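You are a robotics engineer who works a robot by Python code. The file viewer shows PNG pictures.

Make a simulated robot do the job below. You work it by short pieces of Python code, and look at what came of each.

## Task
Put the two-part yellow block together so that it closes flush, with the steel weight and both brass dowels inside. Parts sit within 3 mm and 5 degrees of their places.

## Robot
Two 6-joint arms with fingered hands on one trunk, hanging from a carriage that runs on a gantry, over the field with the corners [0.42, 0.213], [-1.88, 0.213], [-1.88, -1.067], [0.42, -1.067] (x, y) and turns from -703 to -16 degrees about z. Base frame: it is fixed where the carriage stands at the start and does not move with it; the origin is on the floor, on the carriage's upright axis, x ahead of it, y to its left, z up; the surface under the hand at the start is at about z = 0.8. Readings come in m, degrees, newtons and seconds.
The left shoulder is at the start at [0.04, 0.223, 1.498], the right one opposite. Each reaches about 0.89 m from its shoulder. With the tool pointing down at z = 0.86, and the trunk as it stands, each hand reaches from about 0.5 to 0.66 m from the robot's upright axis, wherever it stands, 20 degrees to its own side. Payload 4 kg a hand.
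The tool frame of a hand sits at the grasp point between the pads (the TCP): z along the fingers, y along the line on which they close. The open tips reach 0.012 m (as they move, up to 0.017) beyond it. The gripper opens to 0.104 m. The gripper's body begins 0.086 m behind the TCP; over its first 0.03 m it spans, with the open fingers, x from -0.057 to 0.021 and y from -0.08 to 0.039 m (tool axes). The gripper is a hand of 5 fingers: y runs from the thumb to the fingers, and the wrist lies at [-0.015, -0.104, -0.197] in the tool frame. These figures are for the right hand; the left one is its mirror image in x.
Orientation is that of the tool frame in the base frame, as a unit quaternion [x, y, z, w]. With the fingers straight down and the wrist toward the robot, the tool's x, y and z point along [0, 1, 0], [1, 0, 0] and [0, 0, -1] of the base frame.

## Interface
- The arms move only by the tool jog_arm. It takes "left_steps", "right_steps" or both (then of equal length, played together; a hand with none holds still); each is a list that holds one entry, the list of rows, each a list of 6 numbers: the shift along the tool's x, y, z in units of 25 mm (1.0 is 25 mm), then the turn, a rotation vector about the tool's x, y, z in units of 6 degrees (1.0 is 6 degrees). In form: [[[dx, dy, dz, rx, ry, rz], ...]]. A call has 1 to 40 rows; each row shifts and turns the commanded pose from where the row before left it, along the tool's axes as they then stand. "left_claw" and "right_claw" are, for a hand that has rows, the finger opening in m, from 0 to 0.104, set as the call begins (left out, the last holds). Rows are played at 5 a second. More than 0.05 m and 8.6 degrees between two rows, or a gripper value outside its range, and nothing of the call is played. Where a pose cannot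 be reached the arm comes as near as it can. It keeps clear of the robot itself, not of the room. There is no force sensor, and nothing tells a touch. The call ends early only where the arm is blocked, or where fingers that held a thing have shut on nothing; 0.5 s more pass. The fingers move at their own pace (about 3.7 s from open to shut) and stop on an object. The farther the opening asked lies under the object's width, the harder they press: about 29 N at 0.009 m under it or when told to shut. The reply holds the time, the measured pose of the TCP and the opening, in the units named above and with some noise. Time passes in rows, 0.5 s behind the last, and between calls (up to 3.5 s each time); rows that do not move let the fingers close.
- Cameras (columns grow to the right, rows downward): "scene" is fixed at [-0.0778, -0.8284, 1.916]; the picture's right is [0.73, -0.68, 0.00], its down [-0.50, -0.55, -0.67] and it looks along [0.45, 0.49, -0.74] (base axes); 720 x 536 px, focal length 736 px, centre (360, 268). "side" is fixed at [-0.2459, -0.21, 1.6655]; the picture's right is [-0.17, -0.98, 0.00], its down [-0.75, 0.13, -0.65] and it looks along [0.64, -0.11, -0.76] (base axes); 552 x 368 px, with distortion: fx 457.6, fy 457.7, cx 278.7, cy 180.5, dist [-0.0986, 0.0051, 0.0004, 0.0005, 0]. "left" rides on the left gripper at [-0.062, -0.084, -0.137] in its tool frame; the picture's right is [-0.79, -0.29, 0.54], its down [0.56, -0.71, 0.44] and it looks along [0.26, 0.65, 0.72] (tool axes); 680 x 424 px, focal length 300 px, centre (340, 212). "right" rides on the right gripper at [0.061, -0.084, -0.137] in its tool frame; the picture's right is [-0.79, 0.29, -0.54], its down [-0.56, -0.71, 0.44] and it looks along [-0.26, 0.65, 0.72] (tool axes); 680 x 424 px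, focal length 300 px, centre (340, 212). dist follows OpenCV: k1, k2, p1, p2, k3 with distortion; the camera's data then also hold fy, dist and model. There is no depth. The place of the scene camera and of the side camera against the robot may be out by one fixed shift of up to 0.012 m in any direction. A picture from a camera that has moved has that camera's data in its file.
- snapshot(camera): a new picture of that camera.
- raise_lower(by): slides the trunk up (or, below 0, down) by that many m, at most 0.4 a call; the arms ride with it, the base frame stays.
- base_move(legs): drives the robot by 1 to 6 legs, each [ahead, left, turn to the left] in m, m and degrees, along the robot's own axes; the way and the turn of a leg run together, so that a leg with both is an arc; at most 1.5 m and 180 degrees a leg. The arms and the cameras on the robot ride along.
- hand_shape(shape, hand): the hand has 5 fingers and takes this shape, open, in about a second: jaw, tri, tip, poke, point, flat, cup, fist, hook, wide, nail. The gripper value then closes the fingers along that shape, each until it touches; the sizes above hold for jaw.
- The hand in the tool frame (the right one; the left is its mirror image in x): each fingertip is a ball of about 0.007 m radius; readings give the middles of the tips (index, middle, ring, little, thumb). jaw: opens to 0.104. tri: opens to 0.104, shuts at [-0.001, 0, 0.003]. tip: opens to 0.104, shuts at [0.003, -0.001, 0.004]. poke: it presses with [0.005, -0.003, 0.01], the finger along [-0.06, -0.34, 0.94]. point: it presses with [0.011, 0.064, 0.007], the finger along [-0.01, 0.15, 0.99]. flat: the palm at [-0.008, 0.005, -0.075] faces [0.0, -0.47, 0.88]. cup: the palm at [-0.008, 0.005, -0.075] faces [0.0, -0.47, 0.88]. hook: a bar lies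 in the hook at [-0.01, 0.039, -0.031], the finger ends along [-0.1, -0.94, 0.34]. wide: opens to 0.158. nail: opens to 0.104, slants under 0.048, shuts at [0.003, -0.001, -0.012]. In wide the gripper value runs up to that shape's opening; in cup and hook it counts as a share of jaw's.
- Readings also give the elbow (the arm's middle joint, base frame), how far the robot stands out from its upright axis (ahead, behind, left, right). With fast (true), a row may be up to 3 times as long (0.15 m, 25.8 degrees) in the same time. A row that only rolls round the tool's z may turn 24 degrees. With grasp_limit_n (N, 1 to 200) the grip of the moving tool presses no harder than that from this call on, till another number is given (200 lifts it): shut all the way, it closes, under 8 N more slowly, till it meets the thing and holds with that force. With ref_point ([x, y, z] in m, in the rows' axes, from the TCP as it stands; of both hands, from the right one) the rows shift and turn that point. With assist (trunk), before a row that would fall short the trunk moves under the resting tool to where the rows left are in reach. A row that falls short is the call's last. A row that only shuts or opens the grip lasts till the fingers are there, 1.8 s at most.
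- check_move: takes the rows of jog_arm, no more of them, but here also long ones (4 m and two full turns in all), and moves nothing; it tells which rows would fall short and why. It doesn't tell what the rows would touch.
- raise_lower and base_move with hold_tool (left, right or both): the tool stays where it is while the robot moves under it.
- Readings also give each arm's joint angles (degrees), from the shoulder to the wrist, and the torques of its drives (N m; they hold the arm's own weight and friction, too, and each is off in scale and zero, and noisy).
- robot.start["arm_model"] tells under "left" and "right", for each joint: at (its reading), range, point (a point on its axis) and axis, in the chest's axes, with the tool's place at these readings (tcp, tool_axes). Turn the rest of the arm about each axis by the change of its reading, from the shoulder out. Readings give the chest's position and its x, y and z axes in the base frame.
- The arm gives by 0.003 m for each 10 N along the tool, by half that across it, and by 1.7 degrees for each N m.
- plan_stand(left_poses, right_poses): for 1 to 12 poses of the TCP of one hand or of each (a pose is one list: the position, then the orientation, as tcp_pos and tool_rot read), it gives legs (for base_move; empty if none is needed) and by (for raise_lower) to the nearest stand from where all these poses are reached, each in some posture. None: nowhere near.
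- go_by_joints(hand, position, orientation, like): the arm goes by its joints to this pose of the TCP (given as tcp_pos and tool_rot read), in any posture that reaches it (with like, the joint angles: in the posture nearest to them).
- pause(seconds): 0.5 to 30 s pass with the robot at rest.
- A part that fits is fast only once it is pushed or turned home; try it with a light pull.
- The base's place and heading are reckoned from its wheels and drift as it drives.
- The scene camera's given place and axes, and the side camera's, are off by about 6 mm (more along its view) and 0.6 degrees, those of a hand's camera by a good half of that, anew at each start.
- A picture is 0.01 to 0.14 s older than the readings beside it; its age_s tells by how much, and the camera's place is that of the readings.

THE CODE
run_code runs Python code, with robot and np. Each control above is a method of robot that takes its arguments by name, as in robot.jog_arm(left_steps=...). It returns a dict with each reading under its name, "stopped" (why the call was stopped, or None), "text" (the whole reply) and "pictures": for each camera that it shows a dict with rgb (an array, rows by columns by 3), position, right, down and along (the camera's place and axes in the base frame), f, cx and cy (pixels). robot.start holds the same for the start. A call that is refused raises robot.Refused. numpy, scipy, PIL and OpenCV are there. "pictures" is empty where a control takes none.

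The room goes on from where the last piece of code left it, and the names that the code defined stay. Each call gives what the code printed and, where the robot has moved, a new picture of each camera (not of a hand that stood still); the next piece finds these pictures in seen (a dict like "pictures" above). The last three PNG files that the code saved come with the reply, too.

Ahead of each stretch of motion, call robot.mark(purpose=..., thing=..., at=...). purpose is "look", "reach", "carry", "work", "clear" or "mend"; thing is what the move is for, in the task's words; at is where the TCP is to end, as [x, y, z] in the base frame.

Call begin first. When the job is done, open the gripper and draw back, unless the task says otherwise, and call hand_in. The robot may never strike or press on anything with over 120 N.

Request:
begin()

```text
The code runs in /workdir/runs/start0.
clock: 0.0
left_tcp_pos: [0.5925, 0.4249, 1.0019]
left_tool_rot: [0.707, 0.707, 0.0, 0.0]
left_opening: 0.1034
left_shape: jaw
left_fingertips: [[-0.0101, 0.0577, 0.0028], [0.0098, 0.0597, 0.0036], [0.031, 0.0583, 0.0001], [0.0548, 0.0547, -0.0178], [-0.0003, -0.0589, 0.0026]]
left_joint angles: [21.3, 19.4, 0.0, 72.8, 22.1, -58.2, -6.6]
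left_joint torques: [11.45, 5.18, -1.27, 5.4, -0.79, 1.12, 0.21]
left_elbow: [0.1855, 0.3378, 1.208]
right_tcp_pos: [0.4123, -0.4651, 1.1041]
right_tool_rot: [0.707, 0.708, 0.001, 0.001]
right_opening: 0.1037
right_shape: jaw
right_fingertips: [[0.011, 0.0582, 0.0033], [-0.0106, 0.059, 0.0032], [-0.0317, 0.0596, -0.0003], [-0.0551, 0.0553, -0.0183], [-0.0003, -0.0591, 0.0021]]
right_joint angles: [-33.0, 74.0, 0.0, 118.4, 31.9, -38.5, 47.0]
right_joint torques: [5.19, 12.5, 0.63, 2.76, -1.54, 0.57, -0.04]
right_elbow: [0.012, -0.553, 1.4008]
trunk travel left (down, up): [-0.751, 0.049]
robot x, y, heading: [0.0026, -0.001, -0.0]
stands out: [0.668, 0.094, 0.487, 0.629]
chest position: [-0.0002, 0.0003, 1.4973]
chest axes: [[1.0, 0.0, 0.0], [0.0, 1.0, 0.0], [0.0, 0.0, 1.0]]
at 0 s; pictures: scene, right, left, side
```

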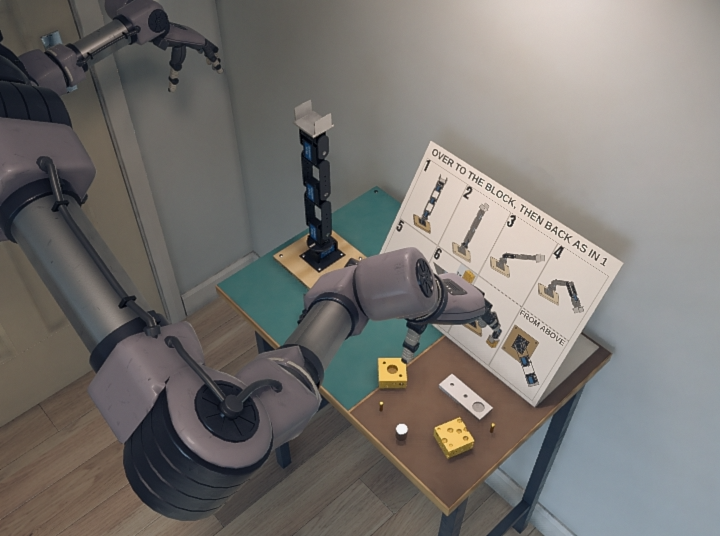

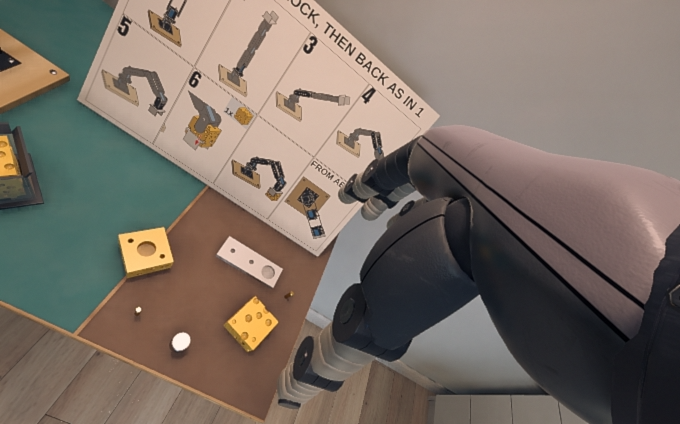

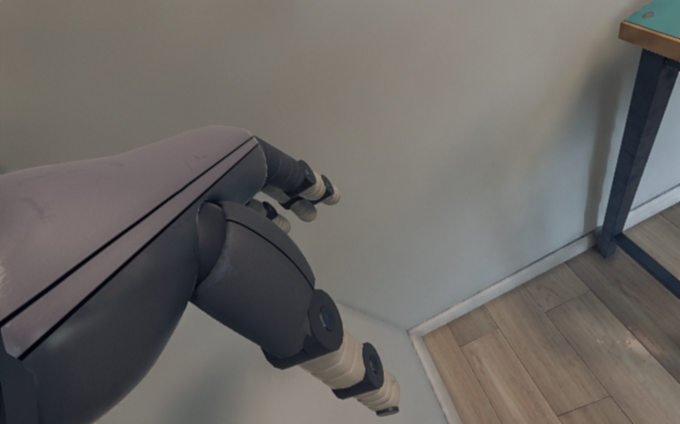

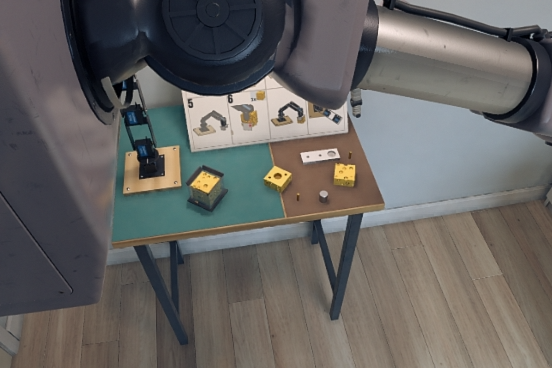

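```python
import numpy as np, cv2
from PIL import Image
S=robot.start
print(S.keys())
for k,v in S['pictures'].items():
    print(k,{a:(b if a!='rgb' else b.shape) for a,b in v.items()})
print(S['arm_model'])
def crop(p,box,s,name):
    im=Image.fromarray(p['rgb'] if isinstance(p,dict) else p).crop(box)
    im=im.resize((im.width*s,im.height*s),Image.LANCZOS); im.save(name)
crop(S['pictures']['scene'],(350,330,530,480),6,'a.png')
crop(S['pictures']['right'],(100,200,320,380),5,'b.png')
crop(S['pictures']['side'],(170,130,390,230),5,'c.png')
```

```text
dict_keys(['stopped', 'text', 'clock', 'left_tcp_pos', 'left_tool_rot', 'left_opening', 'left_shape', 'left_fingertips', 'left_joint angles', 'left_joint torques', 'left_elbow', 'right_tcp_pos', 'right_tool_rot', 'right_opening', 'right_shape', 'right_fingertips', 'right_joint angles', 'right_joint torques', 'right_elbow', 'trunk travel left (down, up)', 'robot x, y, heading', 'stands out', 'chest position', 'chest axes', 'pictures', 'arm_model'])
scene {'position': array([-0.0778, -0.8284,  1.916 ]), 'right': array([ 0.7345, -0.6786,  0.    ]), 'down': array([-0.5042, -0.5458, -0.6692]), 'along': array([ 0.4541,  0.4916, -0.7431]), 'f': 736.3, 'cx': 360.0, 'cy': 268.0, 'age_s': 0.045, 'rgb': (536, 720, 3)}
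right {'position': array([ 0.3286, -0.4037,  1.2405]), 'right': array([ 0.2895, -0.7893,  0.5415]), 'down': array([-0.7052, -0.5584, -0.437 ]), 'along': array([ 0.6473, -0.2553, -0.7182]), 'f': 300.2, 'cx': 340.0, 'cy': 212.0, 'age_s': 0.02, 'rgb': (424, 680, 3)}
left {'position': array([0.5069, 0.3644, 1.1396]), 'right': array([-0.289 , -0.7891, -0.542 ]), 'down': array([-0.7061,  0.558 , -0.4359]), 'along': array([ 0.6464,  0.2568, -0.7185]), 'f': 300.2, 'cx': 340.0, 'cy': 212.0, 'age_s': 0.028, 'rgb': (424, 680, 3)}
side {'position': array([-0.2459, -0.21  ,  1.6655]), 'right': array([-0.1737, -0.9848,  0.    ]), 'down': array([-0.7458,  0.1316, -0.653 ]), 'along': array([ 0.6431, -0.1134, -0.7574]), 'f': 457.6, 'cx': 278.7, 'cy': 180.5, 'fy': 457.7, 'dist': array([-0.0986,  0.0051,  0.0004,  0.0005,  0.    ]), 'model': 'radial', 'age_s': 0.039, 'rgb': (368, 552, 3)}
{'left': {'at': [21.27, 19.44, 0.0, 72.84, 22.15, -58.21, -6.64], 'range': [[-66.0, 170.0], [-23.0, 147.0], [0.0, 0.0], [2.0, 144.0], [-164.0, 164.0], [-115.0, 115.0], [-172.0, 172.0]], 'point': [[0.04, 0.1524, 0.0], [0.04, 0.223, 0.0], [0.0753, 0.2574, -0.0907], [0.1859, 0.3375, -0.2914], [0.2855, 0.3569, -0.3114], [0.4879, 0.4397, -0.2974], [0.521, 0.4397, -0.3414]], 'axis': [[0.0, -1.0, 0.0], [0.9319, 0.0, 0.3628], [0.0, 0.0, 0.0], [0.1208, -0.943, -0.3102], [-0.9913, -0.0982, -0.0873], [0.0923, -0.9933, 0.0695], [-0.6018, 0.0, 0.7986]], 'slides': [False, False, False, False, False, False, False], 'tcp': [0.5924, 0.4247, -0.4947], 'tool_axes': [[0.0, 1.0, 0.0], [1.0, 0.0, 0.0], [0.0, 0.0, -1.0]]}, 'right': {'at': [-33.03, 73.95, 0.0, 118.37, 31.88, -38.52, 47.04], 'range': [[-66.0, 170.0], [-23.0, 147.0], [0.0, 0.0], [2.0, 144.0], [-164.0, 164.0], [-115.0, 115.0], [-172.0, 172.0]], 'point': [[0.04, -0.1523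, 0.0], [0.04, -0.223, 0.0], [0.0244, -0.3222, -0.0239], [0.0135, -0.5537, -0.0962], [0.1016, -0.5342, -0.1468], [0.3082, -0.4809, -0.1968], [0.3412, -0.4808, -0.2408]], 'axis': [[0.0, -1.0, 0.0], [-0.8384, 0.0, 0.545], [0.0, 0.0, 0.0], [0.5238, -0.2765, 0.8057], [0.8093, 0.4567, -0.3694], [0.5852, -0.6813, 0.4398], [0.6015, 0.001, -0.7989]], 'slides': [False, False, False, False, False, False, False], 'tcp': [0.4125, -0.4657, -0.3941], 'tool_axes': [[-0.0007, 1.0, 0.0007], [1.0, 0.0007, -0.0004], [-0.0004, 0.0007, -1.0]]}}
at 0 s; pictures: a.png, b.png, c.png
```

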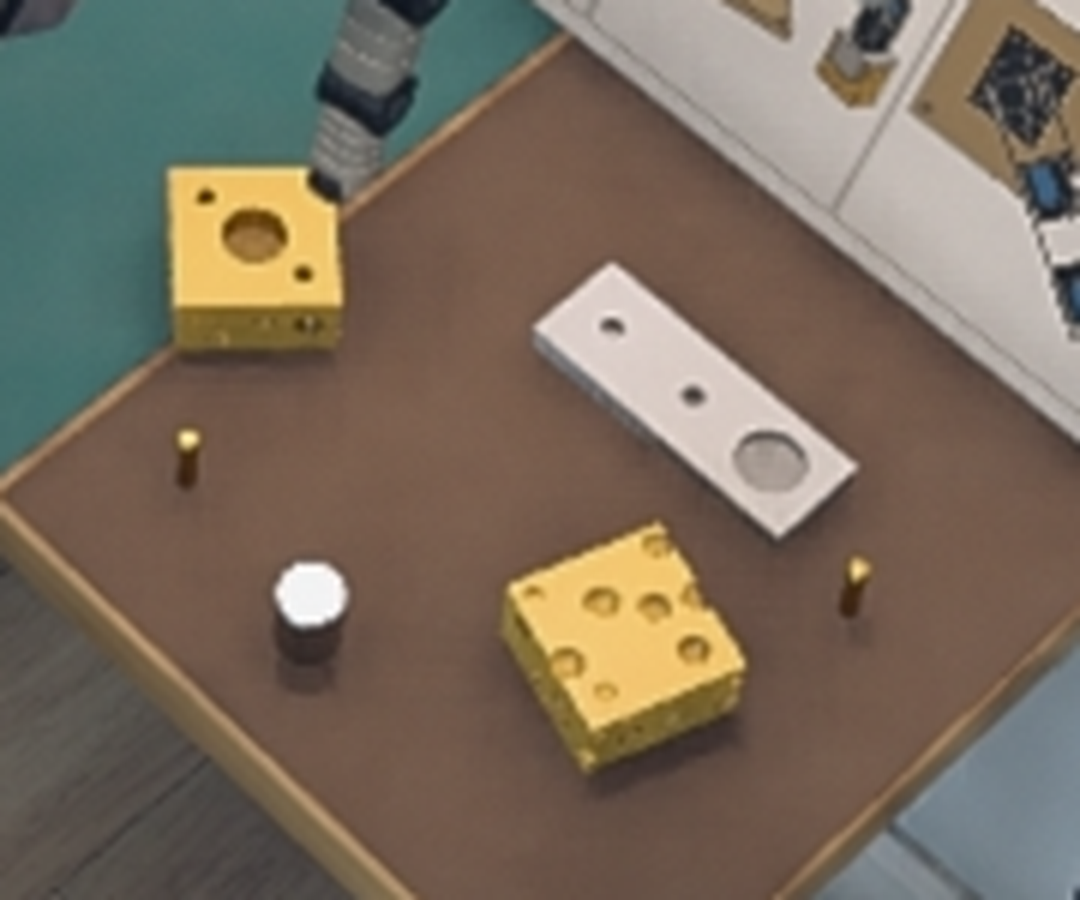

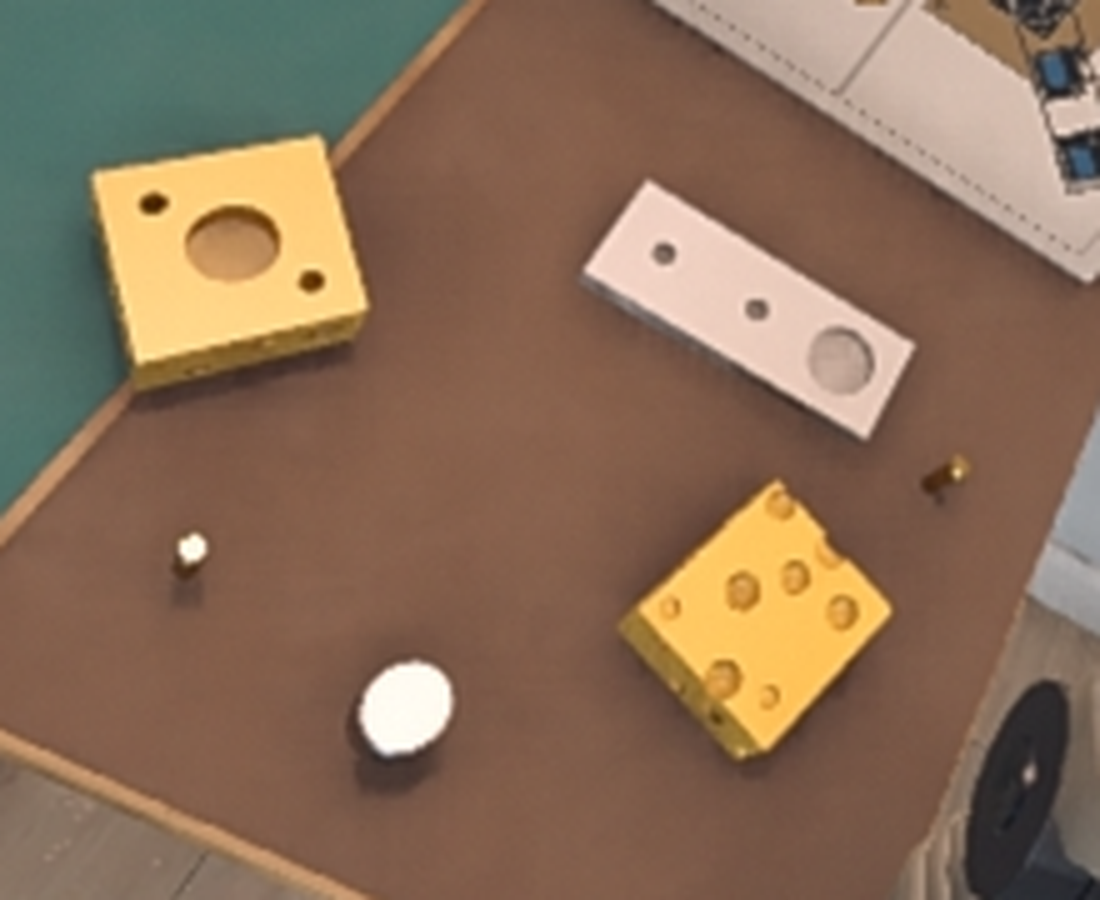

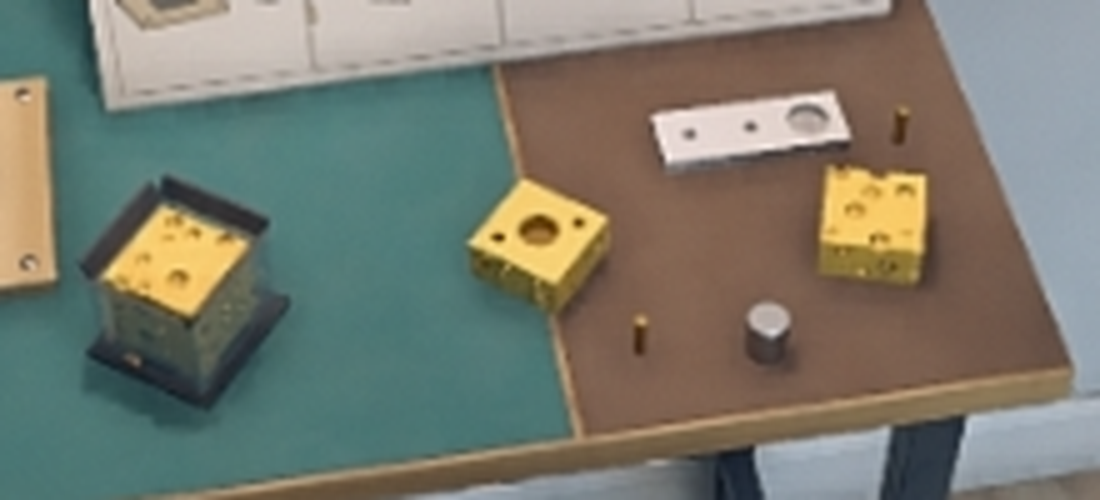

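```python
from scipy.spatial.transform import Rotation as Rot
from scipy.optimize import least_squares
def snap(cam,n=6):
    ps=[]
    for i in range(n):
        r=robot.snapshot(camera=cam); ps.append(r['pictures'][cam])
    p=dict(ps[-1]); p['rgb']=np.clip(np.mean([q['rgb'].astype(float) for q in ps],0)+.5,0,255).astype(np.uint8)
    for k in ('position','right','down','along'): p[k]=np.mean([q[k] for q in ps],0)
    p['r']=r
    return p
P0={c:snap(c,8) for c in ('scene','side','right')}
print(P0['right']['r']['text'])
def ray(p,uv):
    x=(uv[0]-p['cx'])/p['f']; y=(uv[1]-p['cy'])/p.get('fy',p['f'])
    if 'dist' in p:
        x,y=cv2.undistortPoints(np.array([[[x,y]]],float),np.eye(3),np.array(p['dist']))[0,0]
    d=x*p['right']+y*p['down']+p['along']; return np.array(p['position']),d/np.linalg.norm(d)
def proj(p,X):
    X=np.atleast_2d(X)-p['position']; c=np.stack([X@p['right'],X@p['down'],X@p['along']],1)
    x=c[:,0]/c[:,2]; y=c[:,1]/c[:,2]
    if 'dist' in p:
        k1,k2,p1,p2,k3=p['dist']; r2=x*x+y*y; s=1+k1*r2+k2*r2**2
        x,y=x*s+2*p1*x*y+p2*(r2+2*x*x), y*s+p1*(r2+2*y*y)+2*p2*x*y
    return np.stack([p['cx']+p['f']*x,p['cy']+p.get('fy',p['f'])*y],1)
def onz(p,uv,z):
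    o,d=ray(p,uv); return o+d*(z-o[2])/d[2]
def tri(obs):
    A=np.zeros((3,3));b=np.zeros(3)
    for p,uv in obs:
        o,d=ray(p,uv); M=np.eye(3)-np.outer(d,d); A+=M;b+=M@o
    X=np.linalg.solve(A,b); return X,[np.round(proj(p,X)[0]-uv,1) for p,uv in obs]
from PIL import ImageDraw
def crop(p,box,s,name,grid=10,pts=None,gam=1):
    a=p['rgb'] if isinstance(p,dict) else p
    if gam!=1: a=(255*(a/255.)**gam).astype(np.uint8)
    im=Image.fromarray(a).crop(box)
    im=im.resize((im.width*s,im.height*s),Image.BICUBIC); d=ImageDraw.Draw(im)
    if grid:
        for u in range(-(-box[0]//grid)*grid,box[2],grid):
            x=(u-box[0]+.5)*s; d.line([(x,0),(x,8)],fill=(0,255,255)); d.text((x+2,8),str(u),fill=(0,255,255))
        for v in range(-(-box[1]//grid)*grid,box[3],grid):
            y=(v-box[1]+.5)*s; d.line([(0,y),(8,y)],fill=(0,255,255)); d.text((10,y-5),str(v),fill=(0,255,255))
    if pts is not None:
        for u,v in pts:
            x=(u-box[0]+.5)*s;y=(v-box[1]+.5)*s; d.ellipse([x-1.5,y-1.5,x+1.5,y+1.5],fill=(255,0,0))
    im.save(name)
crop(P0['scene'],(370,345,510,465),8,'a.png')
crop(P0['right'],(110,215,310,365),6,'b.png')
crop(P0['side'],(255,140,365,210),10,'c.png')
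```

```text
taken
at 0 s; pictures: a.png, b.png, c.png
```

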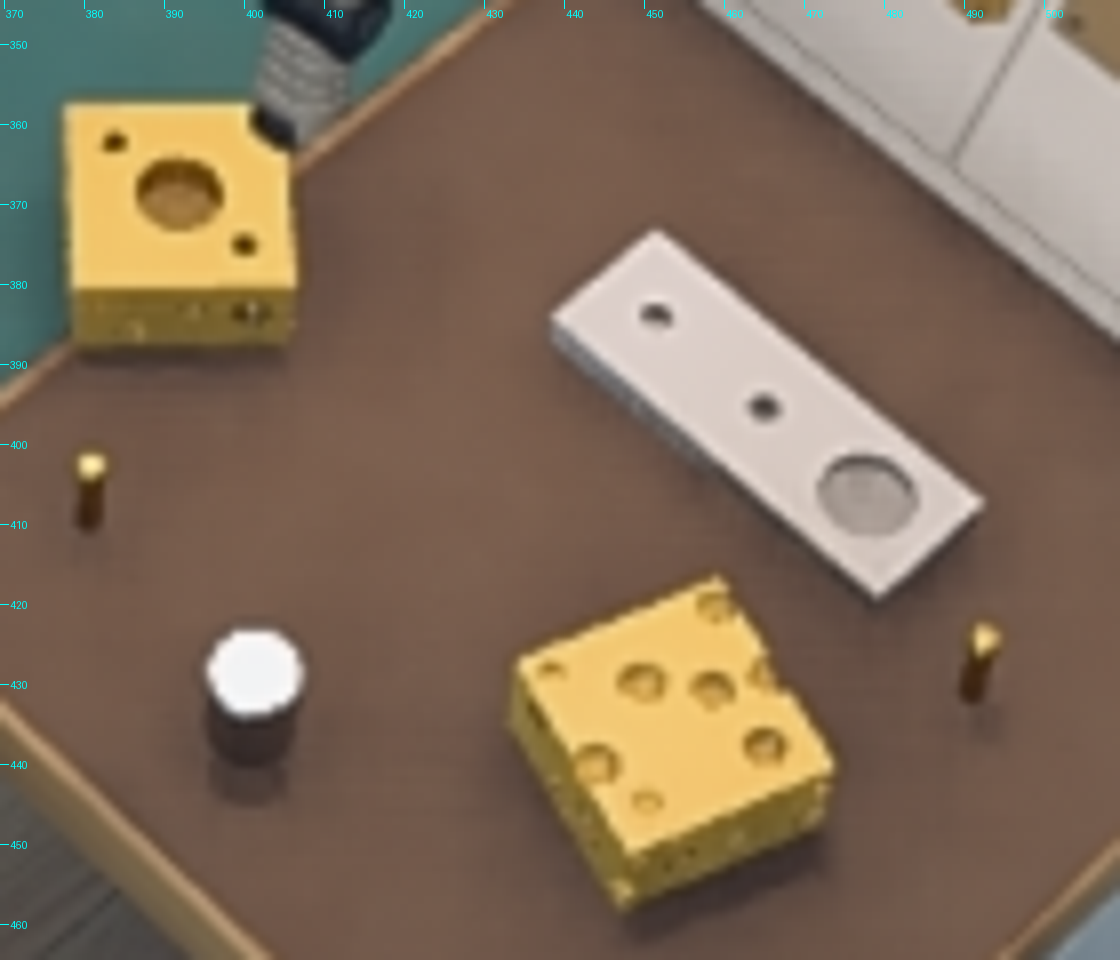

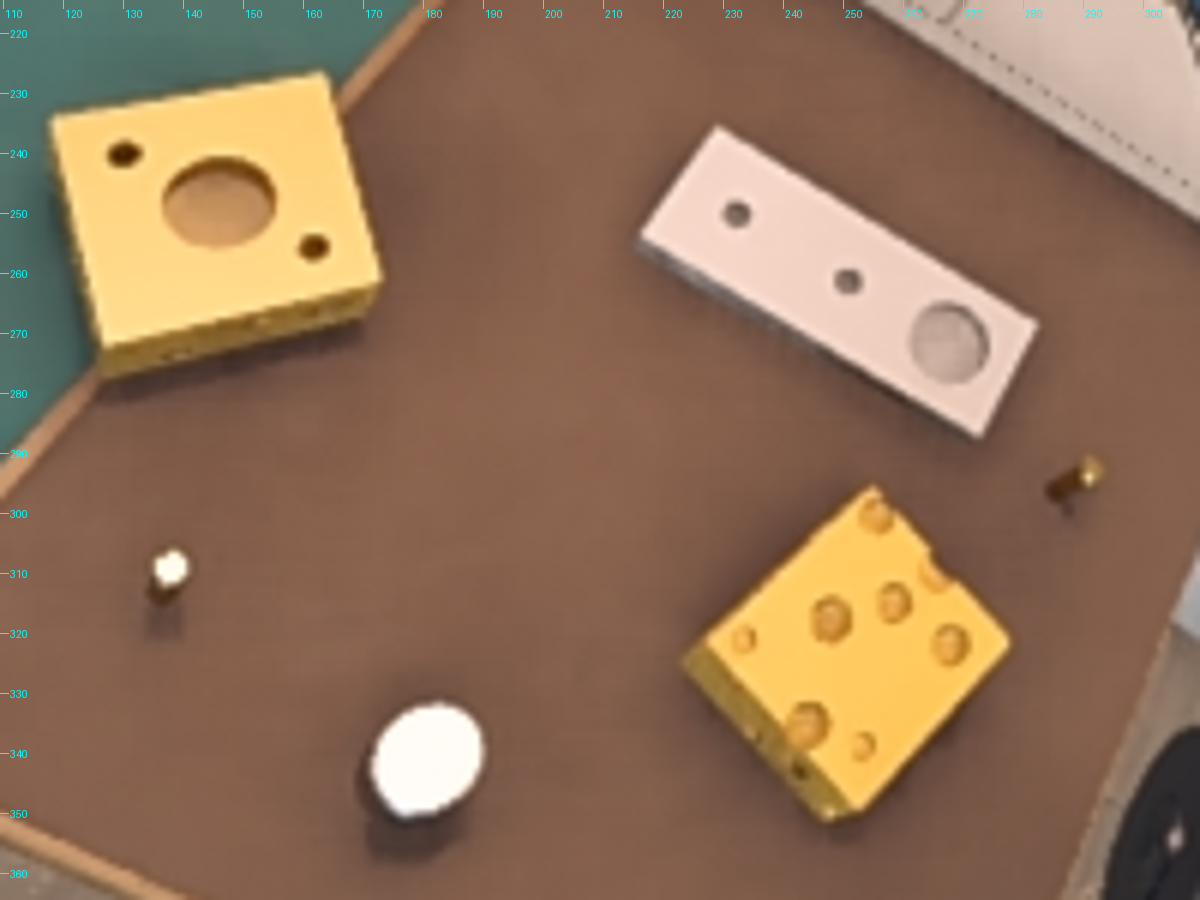

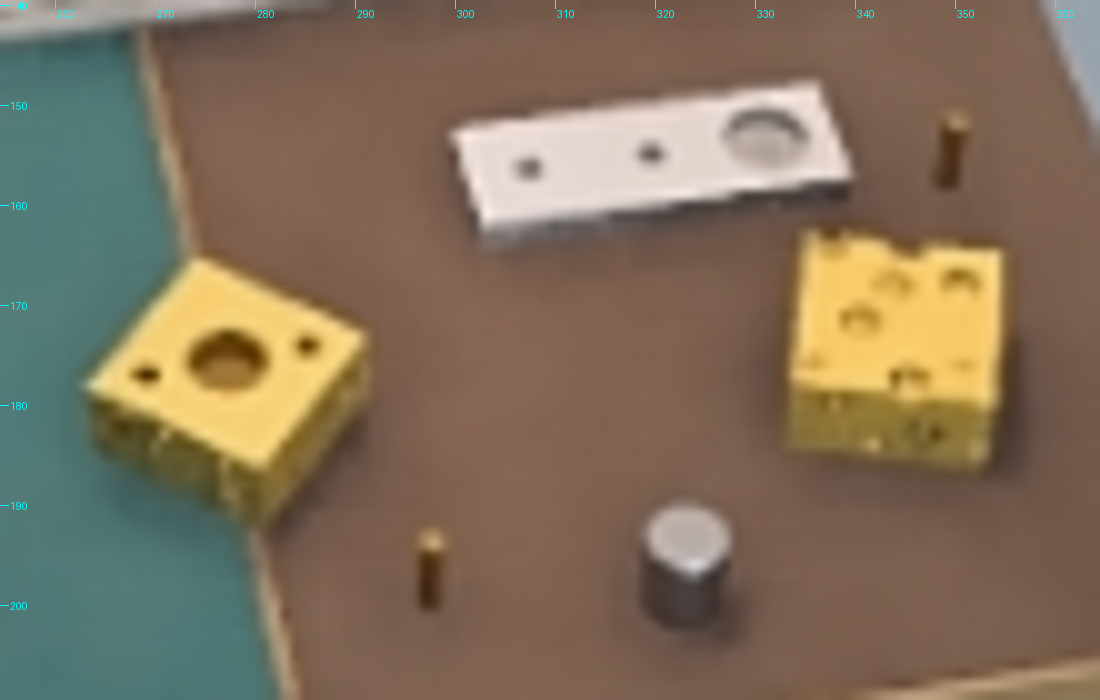

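```python
def cs(x,y): return np.array([370+x/8-.5,345+y/8-.5])
def cr(x,y): return np.array([110+x/6-.5,215+y/6-.5])
def cd(x,y): return np.array([255+x/10-.5,140+y/10-.5])
F={ # scene,right,side
'Bc':((179,194),(219,202),(228,360)),
'Bh1':((114,142),(124,154),(146,374)),
'Bh2':((244,245),(314,247),(307,345)),
'B1':((64,103),(50,118),(84,386)),
'B2':(None,(325,72),(196,256)),
'B3':((297,287),(383,280),(369,335)),
'B4':((73,289),(103,346),(262,467)),
'D1':((91,464),(171,567),(431,540)),
'D2':((985,637),(1090,470),(956,121)),
'W':((255,672),(428,759),(687,537)),
'T1':((517,659),(706,637),(792,381)),
'T2':((717,575),(875,483),(804,230)),
'T3':((836,767),(1013,642),(1004,250)),
'T4':((634,855),(860,811),(998,402)),
'Ph1':((656,315),(737,213),(528,167)),
'Ph2':((764,406),(848,281),(651,153)),
'Pc':((867,494),(949,343),(766,137)),
'P1':((550,318),(640,236),(451,130)),
'P2':((656,228),(718,124),(818,81)),
'P3':((986,502),(1039,323),(854,177)),
'P4':((877,599),(981,438),(484,228)),
}
cams0=[P0['scene'],P0['right'],P0['side']]
OB0={}
X0={}
for k,v in F.items():
    obs=[(p,f(*u)) for p,f,u in zip(cams0,(cs,cr,cd),v) if u is not None]
    OB0[k]=[(i,f(*u)) for i,(f,u) in enumerate(zip((cs,cr,cd),v)) if u is not None]
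    X,e=tri(obs); X0[k]=X; print(k,np.round(X,4),e)
for a,b in [('B1','B2'),('B2','B3'),('B3','B4'),('B4','B1'),('T1','T2'),('T2','T3'),('T3','T4'),('T4','T1'),('Bh1','Bc'),('Bc','Bh2'),('Bh1','Bh2')]:
    d=X0[b]-X0[a]; print(a,b,round(np.linalg.norm(d[:2])*1000,1),round(np.degrees(np.arctan2(d[1],d[0])),1))
crop(P0['right'],(0,0,450,260),3,'a.png',grid=50)
crop(P0['side'],(180,155,235,220),14,'b.png')
crop(P0['scene'],(370,130,640,420),4,'c.png',grid=50)
```

```text
Bc [ 0.4582 -0.3343  0.8509] [array([ 1.8, -1.1]), array([-4. , -1.3]), array([1.5, 1. ])]
Bh1 [ 0.458  -0.3149  0.8496] [array([ 2., -1.]), array([-4.8, -1.8]), array([1.6, 1.1])]
Bh2 [ 0.4588 -0.3534  0.8519] [array([ 1.7, -1.3]), array([-3.8, -1. ]), array([1.4, 0.9])]
B1 [ 0.4576 -0.3001  0.8485] [array([ 2.2, -0.7]), array([-5.5, -2.2]), array([1.6, 1.1])]
B2 [ 0.4959 -0.333   0.8476] [array([-1.2, -3. ]), array([1.4, 0.8])]
B3 [ 0.4597 -0.3681  0.8517] [array([ 1.5, -1.5]), array([-3. , -0.5]), array([1.2, 0.9])]
B4 [ 0.4255 -0.3361  0.8496] [array([ 2.1, -1.2]), array([-4.7, -0.6]), array([1.2, 0.9])]
D1 [ 0.3983 -0.3699  0.8493] [array([ 2.1, -1.1]), array([-4.4,  0.3]), array([0.9, 0.7])]
D2 [ 0.5009 -0.5217  0.8538] [array([ 0.2, -2.1]), array([1.3, 0.3]), array([0.2, 1.5])]
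W [ 0.3889 -0.4272  0.8495] [array([ 1.8, -1.6]), array([-2.7,  1.3]), array([0.6, 0.7])]
T1 [ 0.4287 -0.4614  0.8521] [array([ 1.2, -1.8]), array([-0.9,  1.3]), array([0.2, 0.8])]
T2 [ 0.4715 -0.4761  0.8553] [array([ 0.9, -2.1]), array([-0.5,  0.6]), array([0.6, 1. ])]
T3 [ 0.4571 -0.5211  0.8541] [array([ 0.8, -2.3]), array([0.7, 1. ]), array([0.1, 1.3])]
T4 [ 0.414  -0.5069  0.8513] [array([ 1.1, -1.9]), array([0.2, 1.5]), array([-0.1,  1. ])]
Ph1 [ 0.5159 -0.4197  0.8416] [array([ 0.6, -1.8]), array([-1.1, -0.7]), array([1.2, 1.1])]
Ph2 [ 0.5158 -0.4504  0.8412] [array([ 0.4, -1.8]), array([-0.3, -0.3]), array([0.9, 1.1])]
Pc [ 0.5155 -0.4792  0.8415] [array([ 0.3, -2. ]), array([ 0.4, -0.1]), array([0.7, 1.3])]
P1 [ 0.4953 -0.4042  0.8629] [array([ 0.1, -7.8]), array([ 0.5, -4. ]), array([4.9, 5.6])]
P2 [ 0.4694 -0.4385  0.9367] [array([-4.9,  0.1]), array([20. , 26.8]), array([-13.2,  -5.7])]
P3 [ 0.5342 -0.5001  0.8228] [array([0.7, 4.2]), array([-2. ,  3.6]), array([-2.7, -3.9])]
P4 [ 0.5316 -0.4676  0.788 ] [array([-3.6, -8.6]), array([-19.3, -18.2]), array([21.2,  2.6])]
B1 B2 50.5 -40.7
B2 B3 50.5 -135.8
B3 B4 46.8 136.9
B4 B1 48.2 48.4
T1 T2 45.3 -19.0
T2 T3 47.3 -107.7
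T3 T4 45.4 161.7
T4 T1 47.8 72.1
Bh1 Bc 19.5 -89.5
Bc Bh2 19.1 -88.0
Bh1 Bh2 38.5 -88.7
at 0 s; pictures: a.png, b.png, c.png
```

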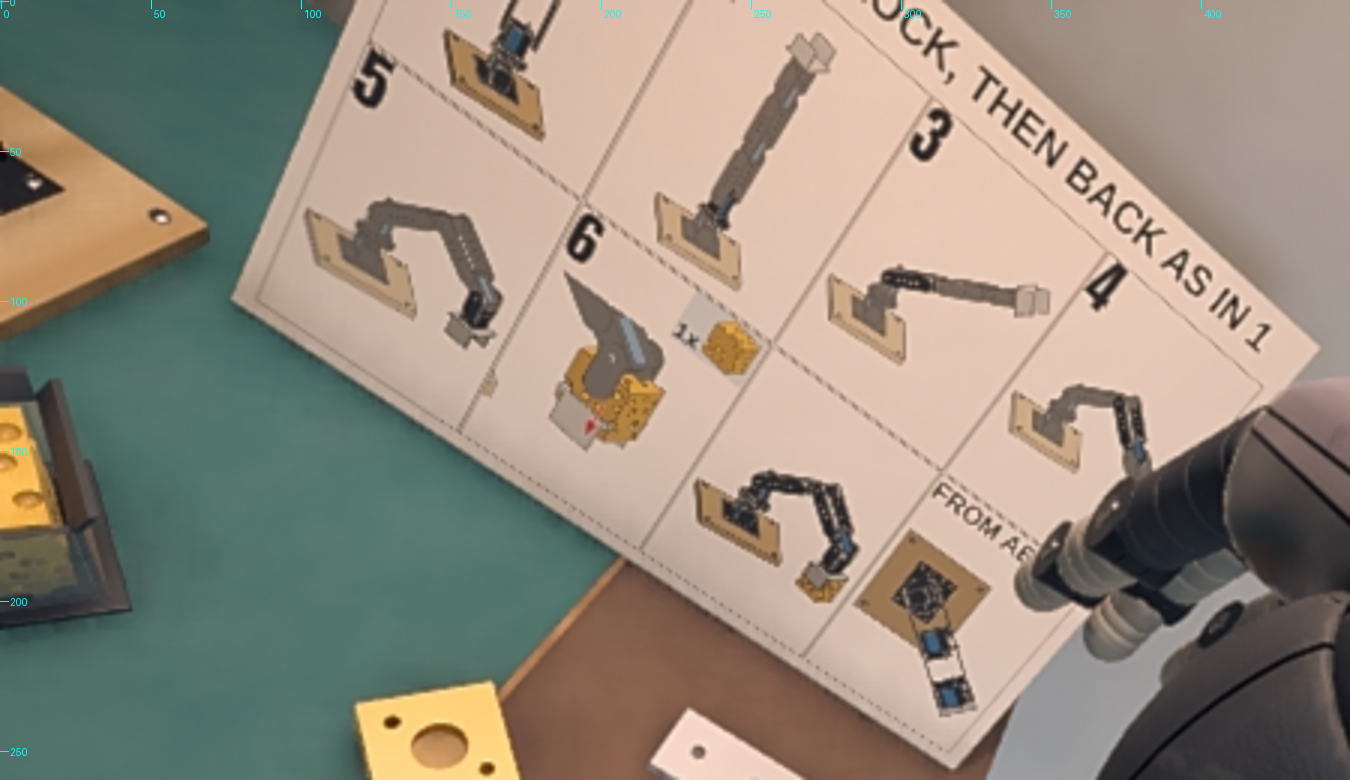

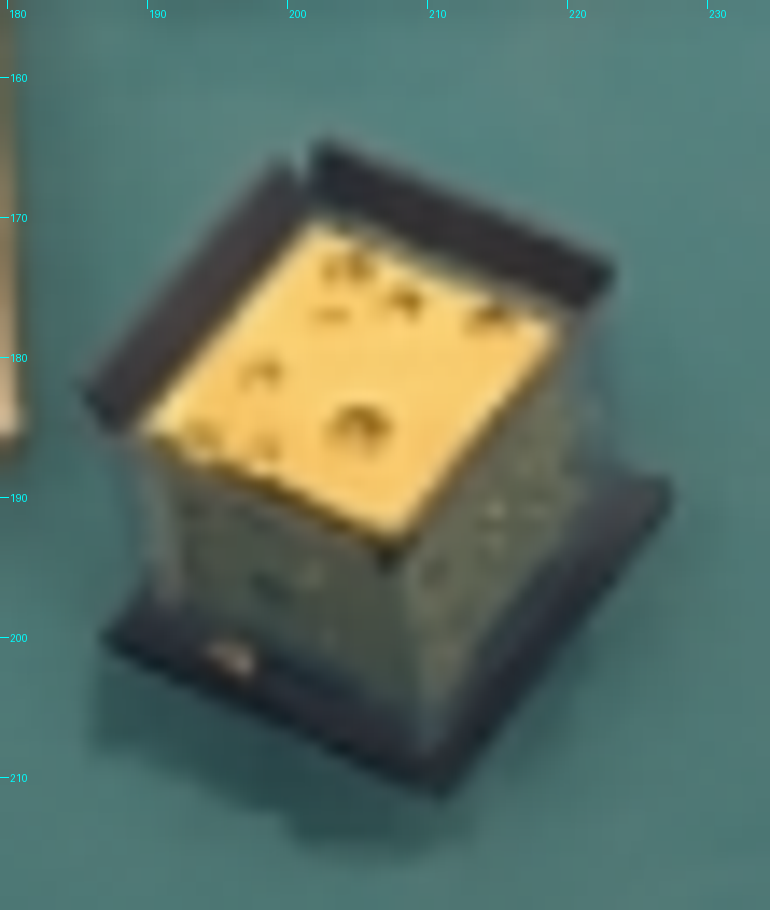

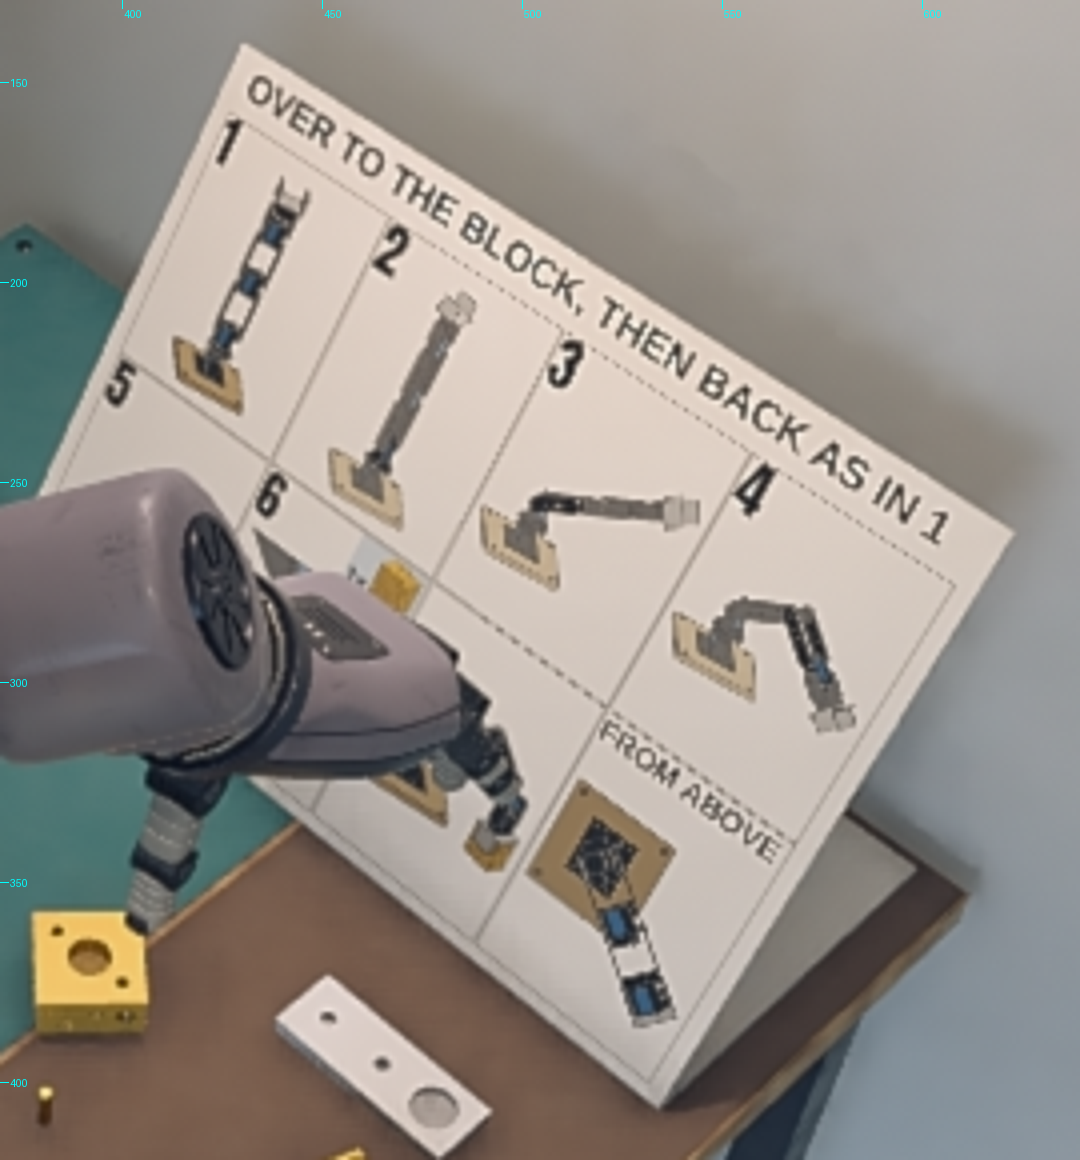

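```python
r=robot.snapshot(camera='right'); print({k:v for k,v in r.items() if k!='pictures'})
for i in range(3):
    q=robot.snapshot(camera='right')['pictures']['right']; print(q['position'],q['along'],q['right'])
F['P1']=((550,318),(640,236),(484,228));F['P2']=((656,228),(718,124),(451,130));F['P3']=((986,502),(1039,323),(818,81));F['P4']=((877,599),(981,438),(854,177))
for k,v in F.items(): OB0[k]=[(i,f(*u)) for i,(f,u) in enumerate(zip((cs,cr,cd),v)) if u is not None]
def adj(p,d):
    q=dict(p); R=np.stack([p['right'],p['down'],p['along']],1)
    q['position']=p['position']+R@d[:3]; R2=R@Rot.from_rotvec(d[3:6]).as_matrix()
    q['right'],q['down'],q['along']=R2.T; return q
keys=list(F)
grp={k:('B' if k[0] in 'BT' else 'P' if k[0]=='P' else 'D' if k[0]=='D' else 'W') for k in keys}
def res(x):
    cams=[adj(p,x[6*i:6*i+6]) for i,p in enumerate(cams0)]
    zs=dict(zip('BPDW',x[18:22])); out=[]
    for j,k in enumerate(keys):
        X=np.r_[x[22+2*j:24+2*j],zs[grp[k]]]
        for i,uv in OB0[k]: out+=list((proj(cams[i],X)[0]-uv)/0.35)
    for i,(a,b) in enumerate([(.009,.6),(.003,.35),(.009,.6)]):
        out+=list(x[6*i:6*i+3]/a)+list(np.degrees(x[6*i+3:6*i+6])/b)
    out.append((zs['B']-.825)/.01)
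    return np.array(out)
x0=np.r_[np.zeros(18),.825,.81,.825,.825,np.concatenate([onz(P0['right'],cr(*F[k][1]),.825)[:2] for k in keys])]
s=least_squares(res,x0,x_scale=1e-3); x=s.x
print(s.cost,np.round(x[:18].reshape(3,6)*[1e3,1e3,1e3,57.3,57.3,57.3],2),x[18:22])
for j,k in enumerate(keys): X0[k]=np.r_[x[22+2*j:24+2*j],dict(zip('BPDW',x[18:22]))[grp[k]]]; print(k,X0[k].round(4))
for a,b in [('B1','B2'),('B2','B3'),('B3','B4'),('B4','B1'),('T1','T2'),('T2','T3'),('T3','T4'),('T4','T1'),('Bh1','Bc'),('Bc','Bh2'),('Bh1','Bh2')]:
    d=X0[b]-X0[a]; print(a,b,round(np.linalg.norm(d[:2])*1000,1),round(np.degrees(np.arctan2(d[1],d[0])),1))
C0=[adj(p,x[6*i:6*i+6]) for i,p in enumerate(cams0)]
print('board top right',tri([(C0[0],np.array([623,263])),(C0[1],np.array([440,116]))]))
print('board bottom right',tri([(C0[0],np.array([535,407])),(C0[1],np.array([318,256]))]))
print('board bottom left',onz(C0[1],(77,99),.8))
print('display block',onz(C0[2],(205,181),.87))
qd=[0.7071,0.7071,0,0]
for z in (0.815,):
    print(robot.plan_stand(right_poses=[[*X0[k][:2],zz,*qd] for k in ('W','D1','D2','Bc','T1') for zz in (0.815,0.9)]))
```

```text
{'stopped': None, 'text': 'taken', 'taken': ''}
[ 0.3286 -0.4037  1.2405] [ 0.6473 -0.2553 -0.7182] [ 0.2895 -0.7893  0.5415]
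[ 0.3286 -0.4037  1.2405] [ 0.6473 -0.2553 -0.7182] [ 0.2895 -0.7893  0.5415]
[ 0.3286 -0.4037  1.2405] [ 0.6473 -0.2553 -0.7182] [ 0.2895 -0.7893  0.5415]
9.138372852999806 [[-1.020e+00  4.320e+00 -8.720e+00 -1.000e-02  3.800e-01  3.000e-02]
 [-4.800e-01 -1.190e+00 -5.000e-01 -0.000e+00 -1.100e-01 -7.000e-02]
 [ 3.910e+00  3.720e+00  1.081e+01 -4.200e-01 -1.800e-01  3.100e-01]] [0.82679854 0.81132106 0.82614464 0.82628233]
Bc [ 0.467  -0.3329  0.8268]
Bh1 [ 0.4662 -0.3132  0.8268]
Bh2 [ 0.4683 -0.3525  0.8268]
B1 [ 0.4654 -0.2984  0.8268]
B2 [ 0.5018 -0.331   0.8268]
B3 [ 0.4692 -0.3676  0.8268]
B4 [ 0.4327 -0.3349  0.8268]
D1 [ 0.4046 -0.3697  0.8261]
D2 [ 0.513  -0.5268  0.8261]
W [ 0.3948 -0.4288  0.8263]
T1 [ 0.437  -0.464   0.8268]
T2 [ 0.4831 -0.4797  0.8268]
T3 [ 0.4671 -0.5262  0.8268]
T4 [ 0.4211 -0.511   0.8268]
Ph1 [ 0.53   -0.421   0.8113]
Ph2 [ 0.5297 -0.4529  0.8113]
Pc [ 0.5295 -0.4829  0.8113]
P1 [ 0.5123 -0.4054  0.8113]
P2 [ 0.5474 -0.4051  0.8113]
P3 [ 0.547  -0.5015  0.8113]
P4 [ 0.5118 -0.5014  0.8113]
B1 B2 49.0 -41.8
B2 B3 49.0 -131.8
B3 B4 49.0 138.1
B4 B1 49.0 48.2
T1 T2 48.7 -18.9
T2 T3 49.2 -108.9
T3 T4 48.4 161.7
T4 T1 49.6 71.3
Bh1 Bc 19.7 -87.7
Bc Bh2 19.7 -86.3
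Bh1 Bh2 39.4 -87.0
board top right (array([ 0.75087186, -0.54917264,  1.0676684 ]), [array([-0. ,  0.4]), array([ 0.1, -0.4])])
board bottom right (array([ 0.60492932, -0.54963279,  0.80562459]), [array([ 0.1, -0.1]), array([-0.1,  0.1])])
board bottom left [ 0.61055726 -0.12465635  0.8       ]
display block [ 0.44346761 -0.16334621  0.87      ]
{'stopped': None, 'text': 'legs: [[0.0, -0.075, 0.0]]\nby: -0.2', 'legs': [[0.0, -0.075, 0.0]], 'by': -0.2, 'pictures': {}}
at 0 s; pictures: scene, side
```

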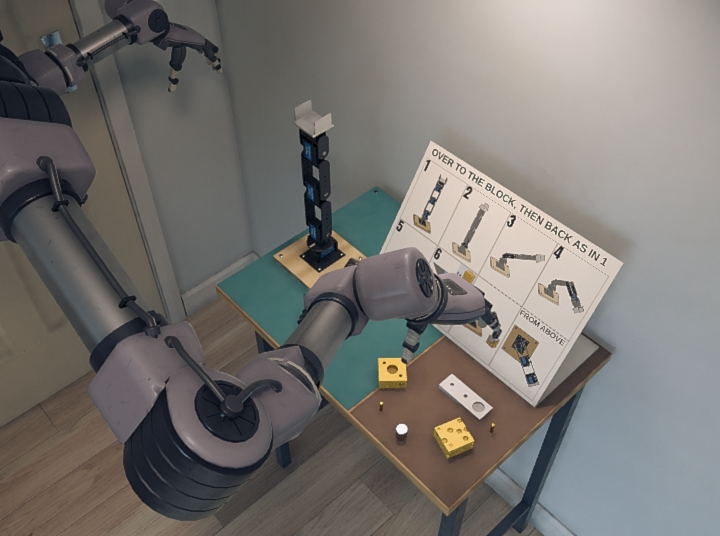

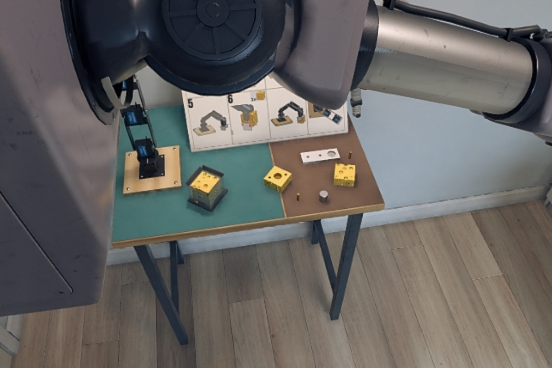

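```python
AM=S['arm_model']['right']
def fk(q,pts=False):
    R=np.eye(3);t=np.zeros(3);P=[]
    for i in range(7):
        a=np.array(AM['axis'][i]);p=np.array(AM['point'][i]); P.append(R@p+t)
        if np.linalg.norm(a)<.5: continue
        Ri=Rot.from_rotvec(a/np.linalg.norm(a)*np.radians(q[i]-AM['at'][i])).as_matrix()
        t=t+R@(p-Ri@p); R=R@Ri
    T=R@np.array(AM['tcp'])+t; RR=R@np.array(AM['tool_axes']).T
    return (T,RR,P) if pts else (T,RR)
RD=np.array([[0,1,0],[1,0,0],[0,0,-1.]])
def Ryaw(y,pitch=0): return Rot.from_euler('z',y,degrees=True).as_matrix()@RD@Rot.from_euler('x',pitch,degrees=True).as_matrix()
idx=[0,1,3,4,5,6]
lo=np.array([AM['range'][i][0] for i in idx]);hi=np.array([AM['range'][i][1] for i in idx])
def ik(pos,R,chest,q0=None):
    q0=np.array(AM['at'] if q0 is None else q0)
    def f(v):
        q=np.zeros(7);q[idx]=v;T,RR=fk(q)
        return np.r_[(T+chest-pos)*1000,Rot.from_matrix(RR@R.T).as_rotvec()*200]
    s=least_squares(f,np.clip(q0[idx],lo+.1,hi-.1),bounds=(lo,hi)); q=np.zeros(7);q[idx]=s.x
    return q,np.linalg.norm(s.fun)
Tc=np.mean([X0[k] for k in('T1','T2','T3','T4')],0)
for ch in ([0,0,1.40],[0,0,1.35],[0,0,1.30],[0,0,1.25],[0,-.075,1.30]):
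    print(ch)
    for nm,p,yaws in (('W',X0['W'],(0,-20)),('D1',X0['D1'],(0,-20)),('D2',X0['D2'],(0,-20)),('B',X0['Bc'],(48,0,-42)),('T',Tc,(71,-19,-109))):
        for y in yaws:
            q,e=ik(np.r_[p[:2],.815],Ryaw(y),np.array(ch),[10,30,0,70,20,-50,10]); print('  ',nm,y,q.round(0),round(e,1))
```

```text
[0, 0, 1.4]
   W 0 [-15.  27.   0.  95.  25. -42.   3.] 0.0
   W -20 [-14.  21.   0.  94.   2. -45.  30.] 0.0
   D1 0 [-13.  17.   0.  97.  15. -47.   3.] 0.0
   D1 -20 [-13.  11.   0.  95.  -6. -49.  28.] 0.0
   D2 0 [ 15.  30.   0.  59.  43. -42. -22.] 0.0
   D2 -20 [ 12.  25.   0.  62.  18. -40.  12.] 0.0
   B 48 [  6.  20.   0.  82.  51. -66. -58.] 0.0
   B 0 [ -2.   9.   0.  89.  10. -50.  -0.] 0.0
   B -42 [  1.  -0.   0.  81. -30. -56.  53.] 0.0
   T 71 [  39.   32.    0.   21.   63.  -79. -114.] 0.5
   T -19 [ -2.  26.   0.  79.  14. -42.  21.] 0.0
   T -109 [ 20.  12.   0.  52. -25. -83. 109.] 0.0
[0, 0, 1.35]
   W 0 [-18.  32.   0. 104.  25. -47.  10.] 0.0
   W -20 [-17.  25.   0. 104.   5. -53.  33.] 0.0
   D1 0 [-15.  21.   0. 107.  16. -54.   7.] 0.0
   D1 -20 [-14.  13.   0. 106.  -4. -58.  28.] 0.0
   D2 0 [ 10.  33.   0.  72.  41. -49. -13.] 0.0
   D2 -20 [  9.  29.   0.  74.  19. -49.  16.] 0.0
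   B 48 [  4.  23.   0.  92.  51. -71. -51.] 0.0
   B 0 [ -3.  11.   0.  99.  10. -58.   2.] 0.0
   B -42 [  0.  -1.   0.  92. -27. -65.  48.] 0.0
   T 71 [ 23.  37.   0.  54.  71. -86. -95.] 0.0
   T -19 [ -5.  31.   0.  90.  16. -50.  25.] 0.0
   T -109 [ 18.  14.   0.  65. -23. -93. 105.] 0.0
[0, 0, 1.3]
   W 0 [-21.  40.   0. 113.  26. -51.  18.] 0.0
   W -20 [-18.  30.   0. 113.   7. -60.  37.] 0.0
   D1 0 [-16.  25.   0. 116.  17. -61.  12.] 0.0
   D1 -20 [-14.  16.   0. 115.  -2. -67.  29.] 0.0
   D2 0 [  8.  38.   0.  81.  41. -54.  -6.] 0.0
   D2 -20 [  7.  33.   0.  83.  21. -56.  20.] 0.0
   B 48 [  4.  26.   0. 100.  52. -76. -44.] 0.0
   B 0 [ -3.  13.   0. 107.  11. -67.   4.] 0.0
   B -42 [  1.  -1.   0. 100. -26. -73.  43.] 0.0
   T 71 [ 19.  42.   0.  67.  76. -89. -86.] 0.0
   T -19 [ -7.  36.   0.  99.  19. -56.  29.] 0.0
   T -109 [  17.   15.    0.   74.  -22. -101.  101.] 0.0
[0, 0, 1.25]
   W 0 [-25.  50.   0. 120.  27. -52.  29.] 0.0
   W -20 [-20.  38.   0. 121.  11. -67.  42.] 0.0
   D1 0 [-16.  31.   0. 123.  19. -67.  18.] 0.0
   D1 -20 [-13.  19.   0. 122.   1. -76.  30.] 0.0
   D2 0 [  7.  43.   0.  89.  43. -59.  -1.] 0.0
   D2 -20 [  7.  37.   0.  91.  23. -63.  23.] 0.0
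   B 48 [  4.  30.   0. 108.  55. -80. -37.] 0.0
   B 0 [ -2.  15.   0. 115.  12. -76.   6.] 0.0
   B -42 [  3.  -1.   0. 108. -25. -82.  39.] 0.0
   T 71 [ 16.  47.   0.  76.  81. -90. -79.] 0.0
   T -19 [ -9.  43.   0. 106.  22. -62.  35.] 0.0
   T -109 [  18.   17.    0.   82.  -21. -108.   97.] 0.0
[0, -0.075, 1.3]
   W 0 [-17.  22.   0. 118.  14. -62.  11.] 0.0
   W -20 [-15.  12.   0. 116.  -4. -67.  27.] 0.0
   D1 0 [-13.   6.   0. 118.   4. -68.   3.] 0.0
   D1 -20 [-12.  -3.   0. 115. -15. -68.  20.] 0.0
   D2 0 [  5.  29.   0.  91.  29. -59.   1.] 0.0
   D2 -20 [  6.  23.   0.  91.  10. -62.  23.] 0.0
   B 48 [  4.  13.   0. 105.  39. -81. -42.] 0.0
   B 0 [ -2.  -3.   0. 108.  -2. -69.  -1.] 0.0
   B -42 [  1. -14.   0.  98. -39. -71.  42.] 0.0
   T 71 [ 12.  38.   0.  83.  73. -86. -74.] 0.0
   T -19 [ -6.  24.   0. 105.   7. -64.  28.] 0.0
   T -109 [  16.    6.    0.   78.  -31. -104.  102.] 0.0
at 0 s; pictures: none, as the robot has not moved
```

```python
LOG=[]
def show(r):
    LOG.append(r)
    print('t',r.get('clock'),'stopped',r['stopped'],'pos',r['right_tcp_pos'],'rot',r['right_tool_rot'],'open',r['right_opening'],'chest',r['chest position'])
    print(' tips',r['right_fingertips']); print(' q',r['right_joint angles'],'tau',r['right_joint torques'])
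robot.mark(purpose='reach',thing='steel weight',at=[0.395,-0.429,0.822])
r=robot.hand_shape(shape='tri',hand='right'); show(r)
r=robot.raise_lower(by=-0.14); show(r)
P1={c:snap(c,6) for c in ('scene','right')}
print(P1['right']['position'],P1['right']['along'])
crop(P1['right'],(0,0,680,424),2,'a.png',grid=50)
```

```text
t 0.9 stopped None pos [0.4123, -0.4651, 1.1041] rot [0.707, 0.708, 0.001, 0.001] open 0.104 chest [-0.0002, 0.0003, 1.4973]
 tips [[0.011, 0.0582, 0.0033], [-0.0106, 0.059, 0.0032], [-0.0261, -0.0078, -0.0496], [-0.0415, -0.0104, -0.0546], [-0.0003, -0.0591, 0.0021]]
 q [-33.0, 74.0, 0.0, 118.4, 31.8, -38.5, 47.1] tau [5.32, 12.28, 0.49, 2.77, -1.48, 0.56, -0.1]
t 3.2 stopped None pos [0.4113, -0.4648, 0.9645] rot [0.707, 0.708, 0.001, 0.001] open 0.104 chest [0.0006, -0.0006, 1.3586]
 tips [[0.011, 0.0582, 0.0033], [-0.0106, 0.059, 0.0032], [-0.0255, -0.0055, -0.0548], [-0.042, -0.01, -0.0619], [0.0004, -0.0603, 0.0019]]
 q [-33.1, 74.0, 0.0, 118.4, 31.8, -38.5, 47.1] tau [5.01, 12.15, 0.57, 2.45, -1.53, 0.62, -0.07]
[ 0.328  -0.4025  1.1012] [ 0.6459 -0.2567 -0.719 ]
at 3 s; pictures: scene, right, left, side, a.png
```

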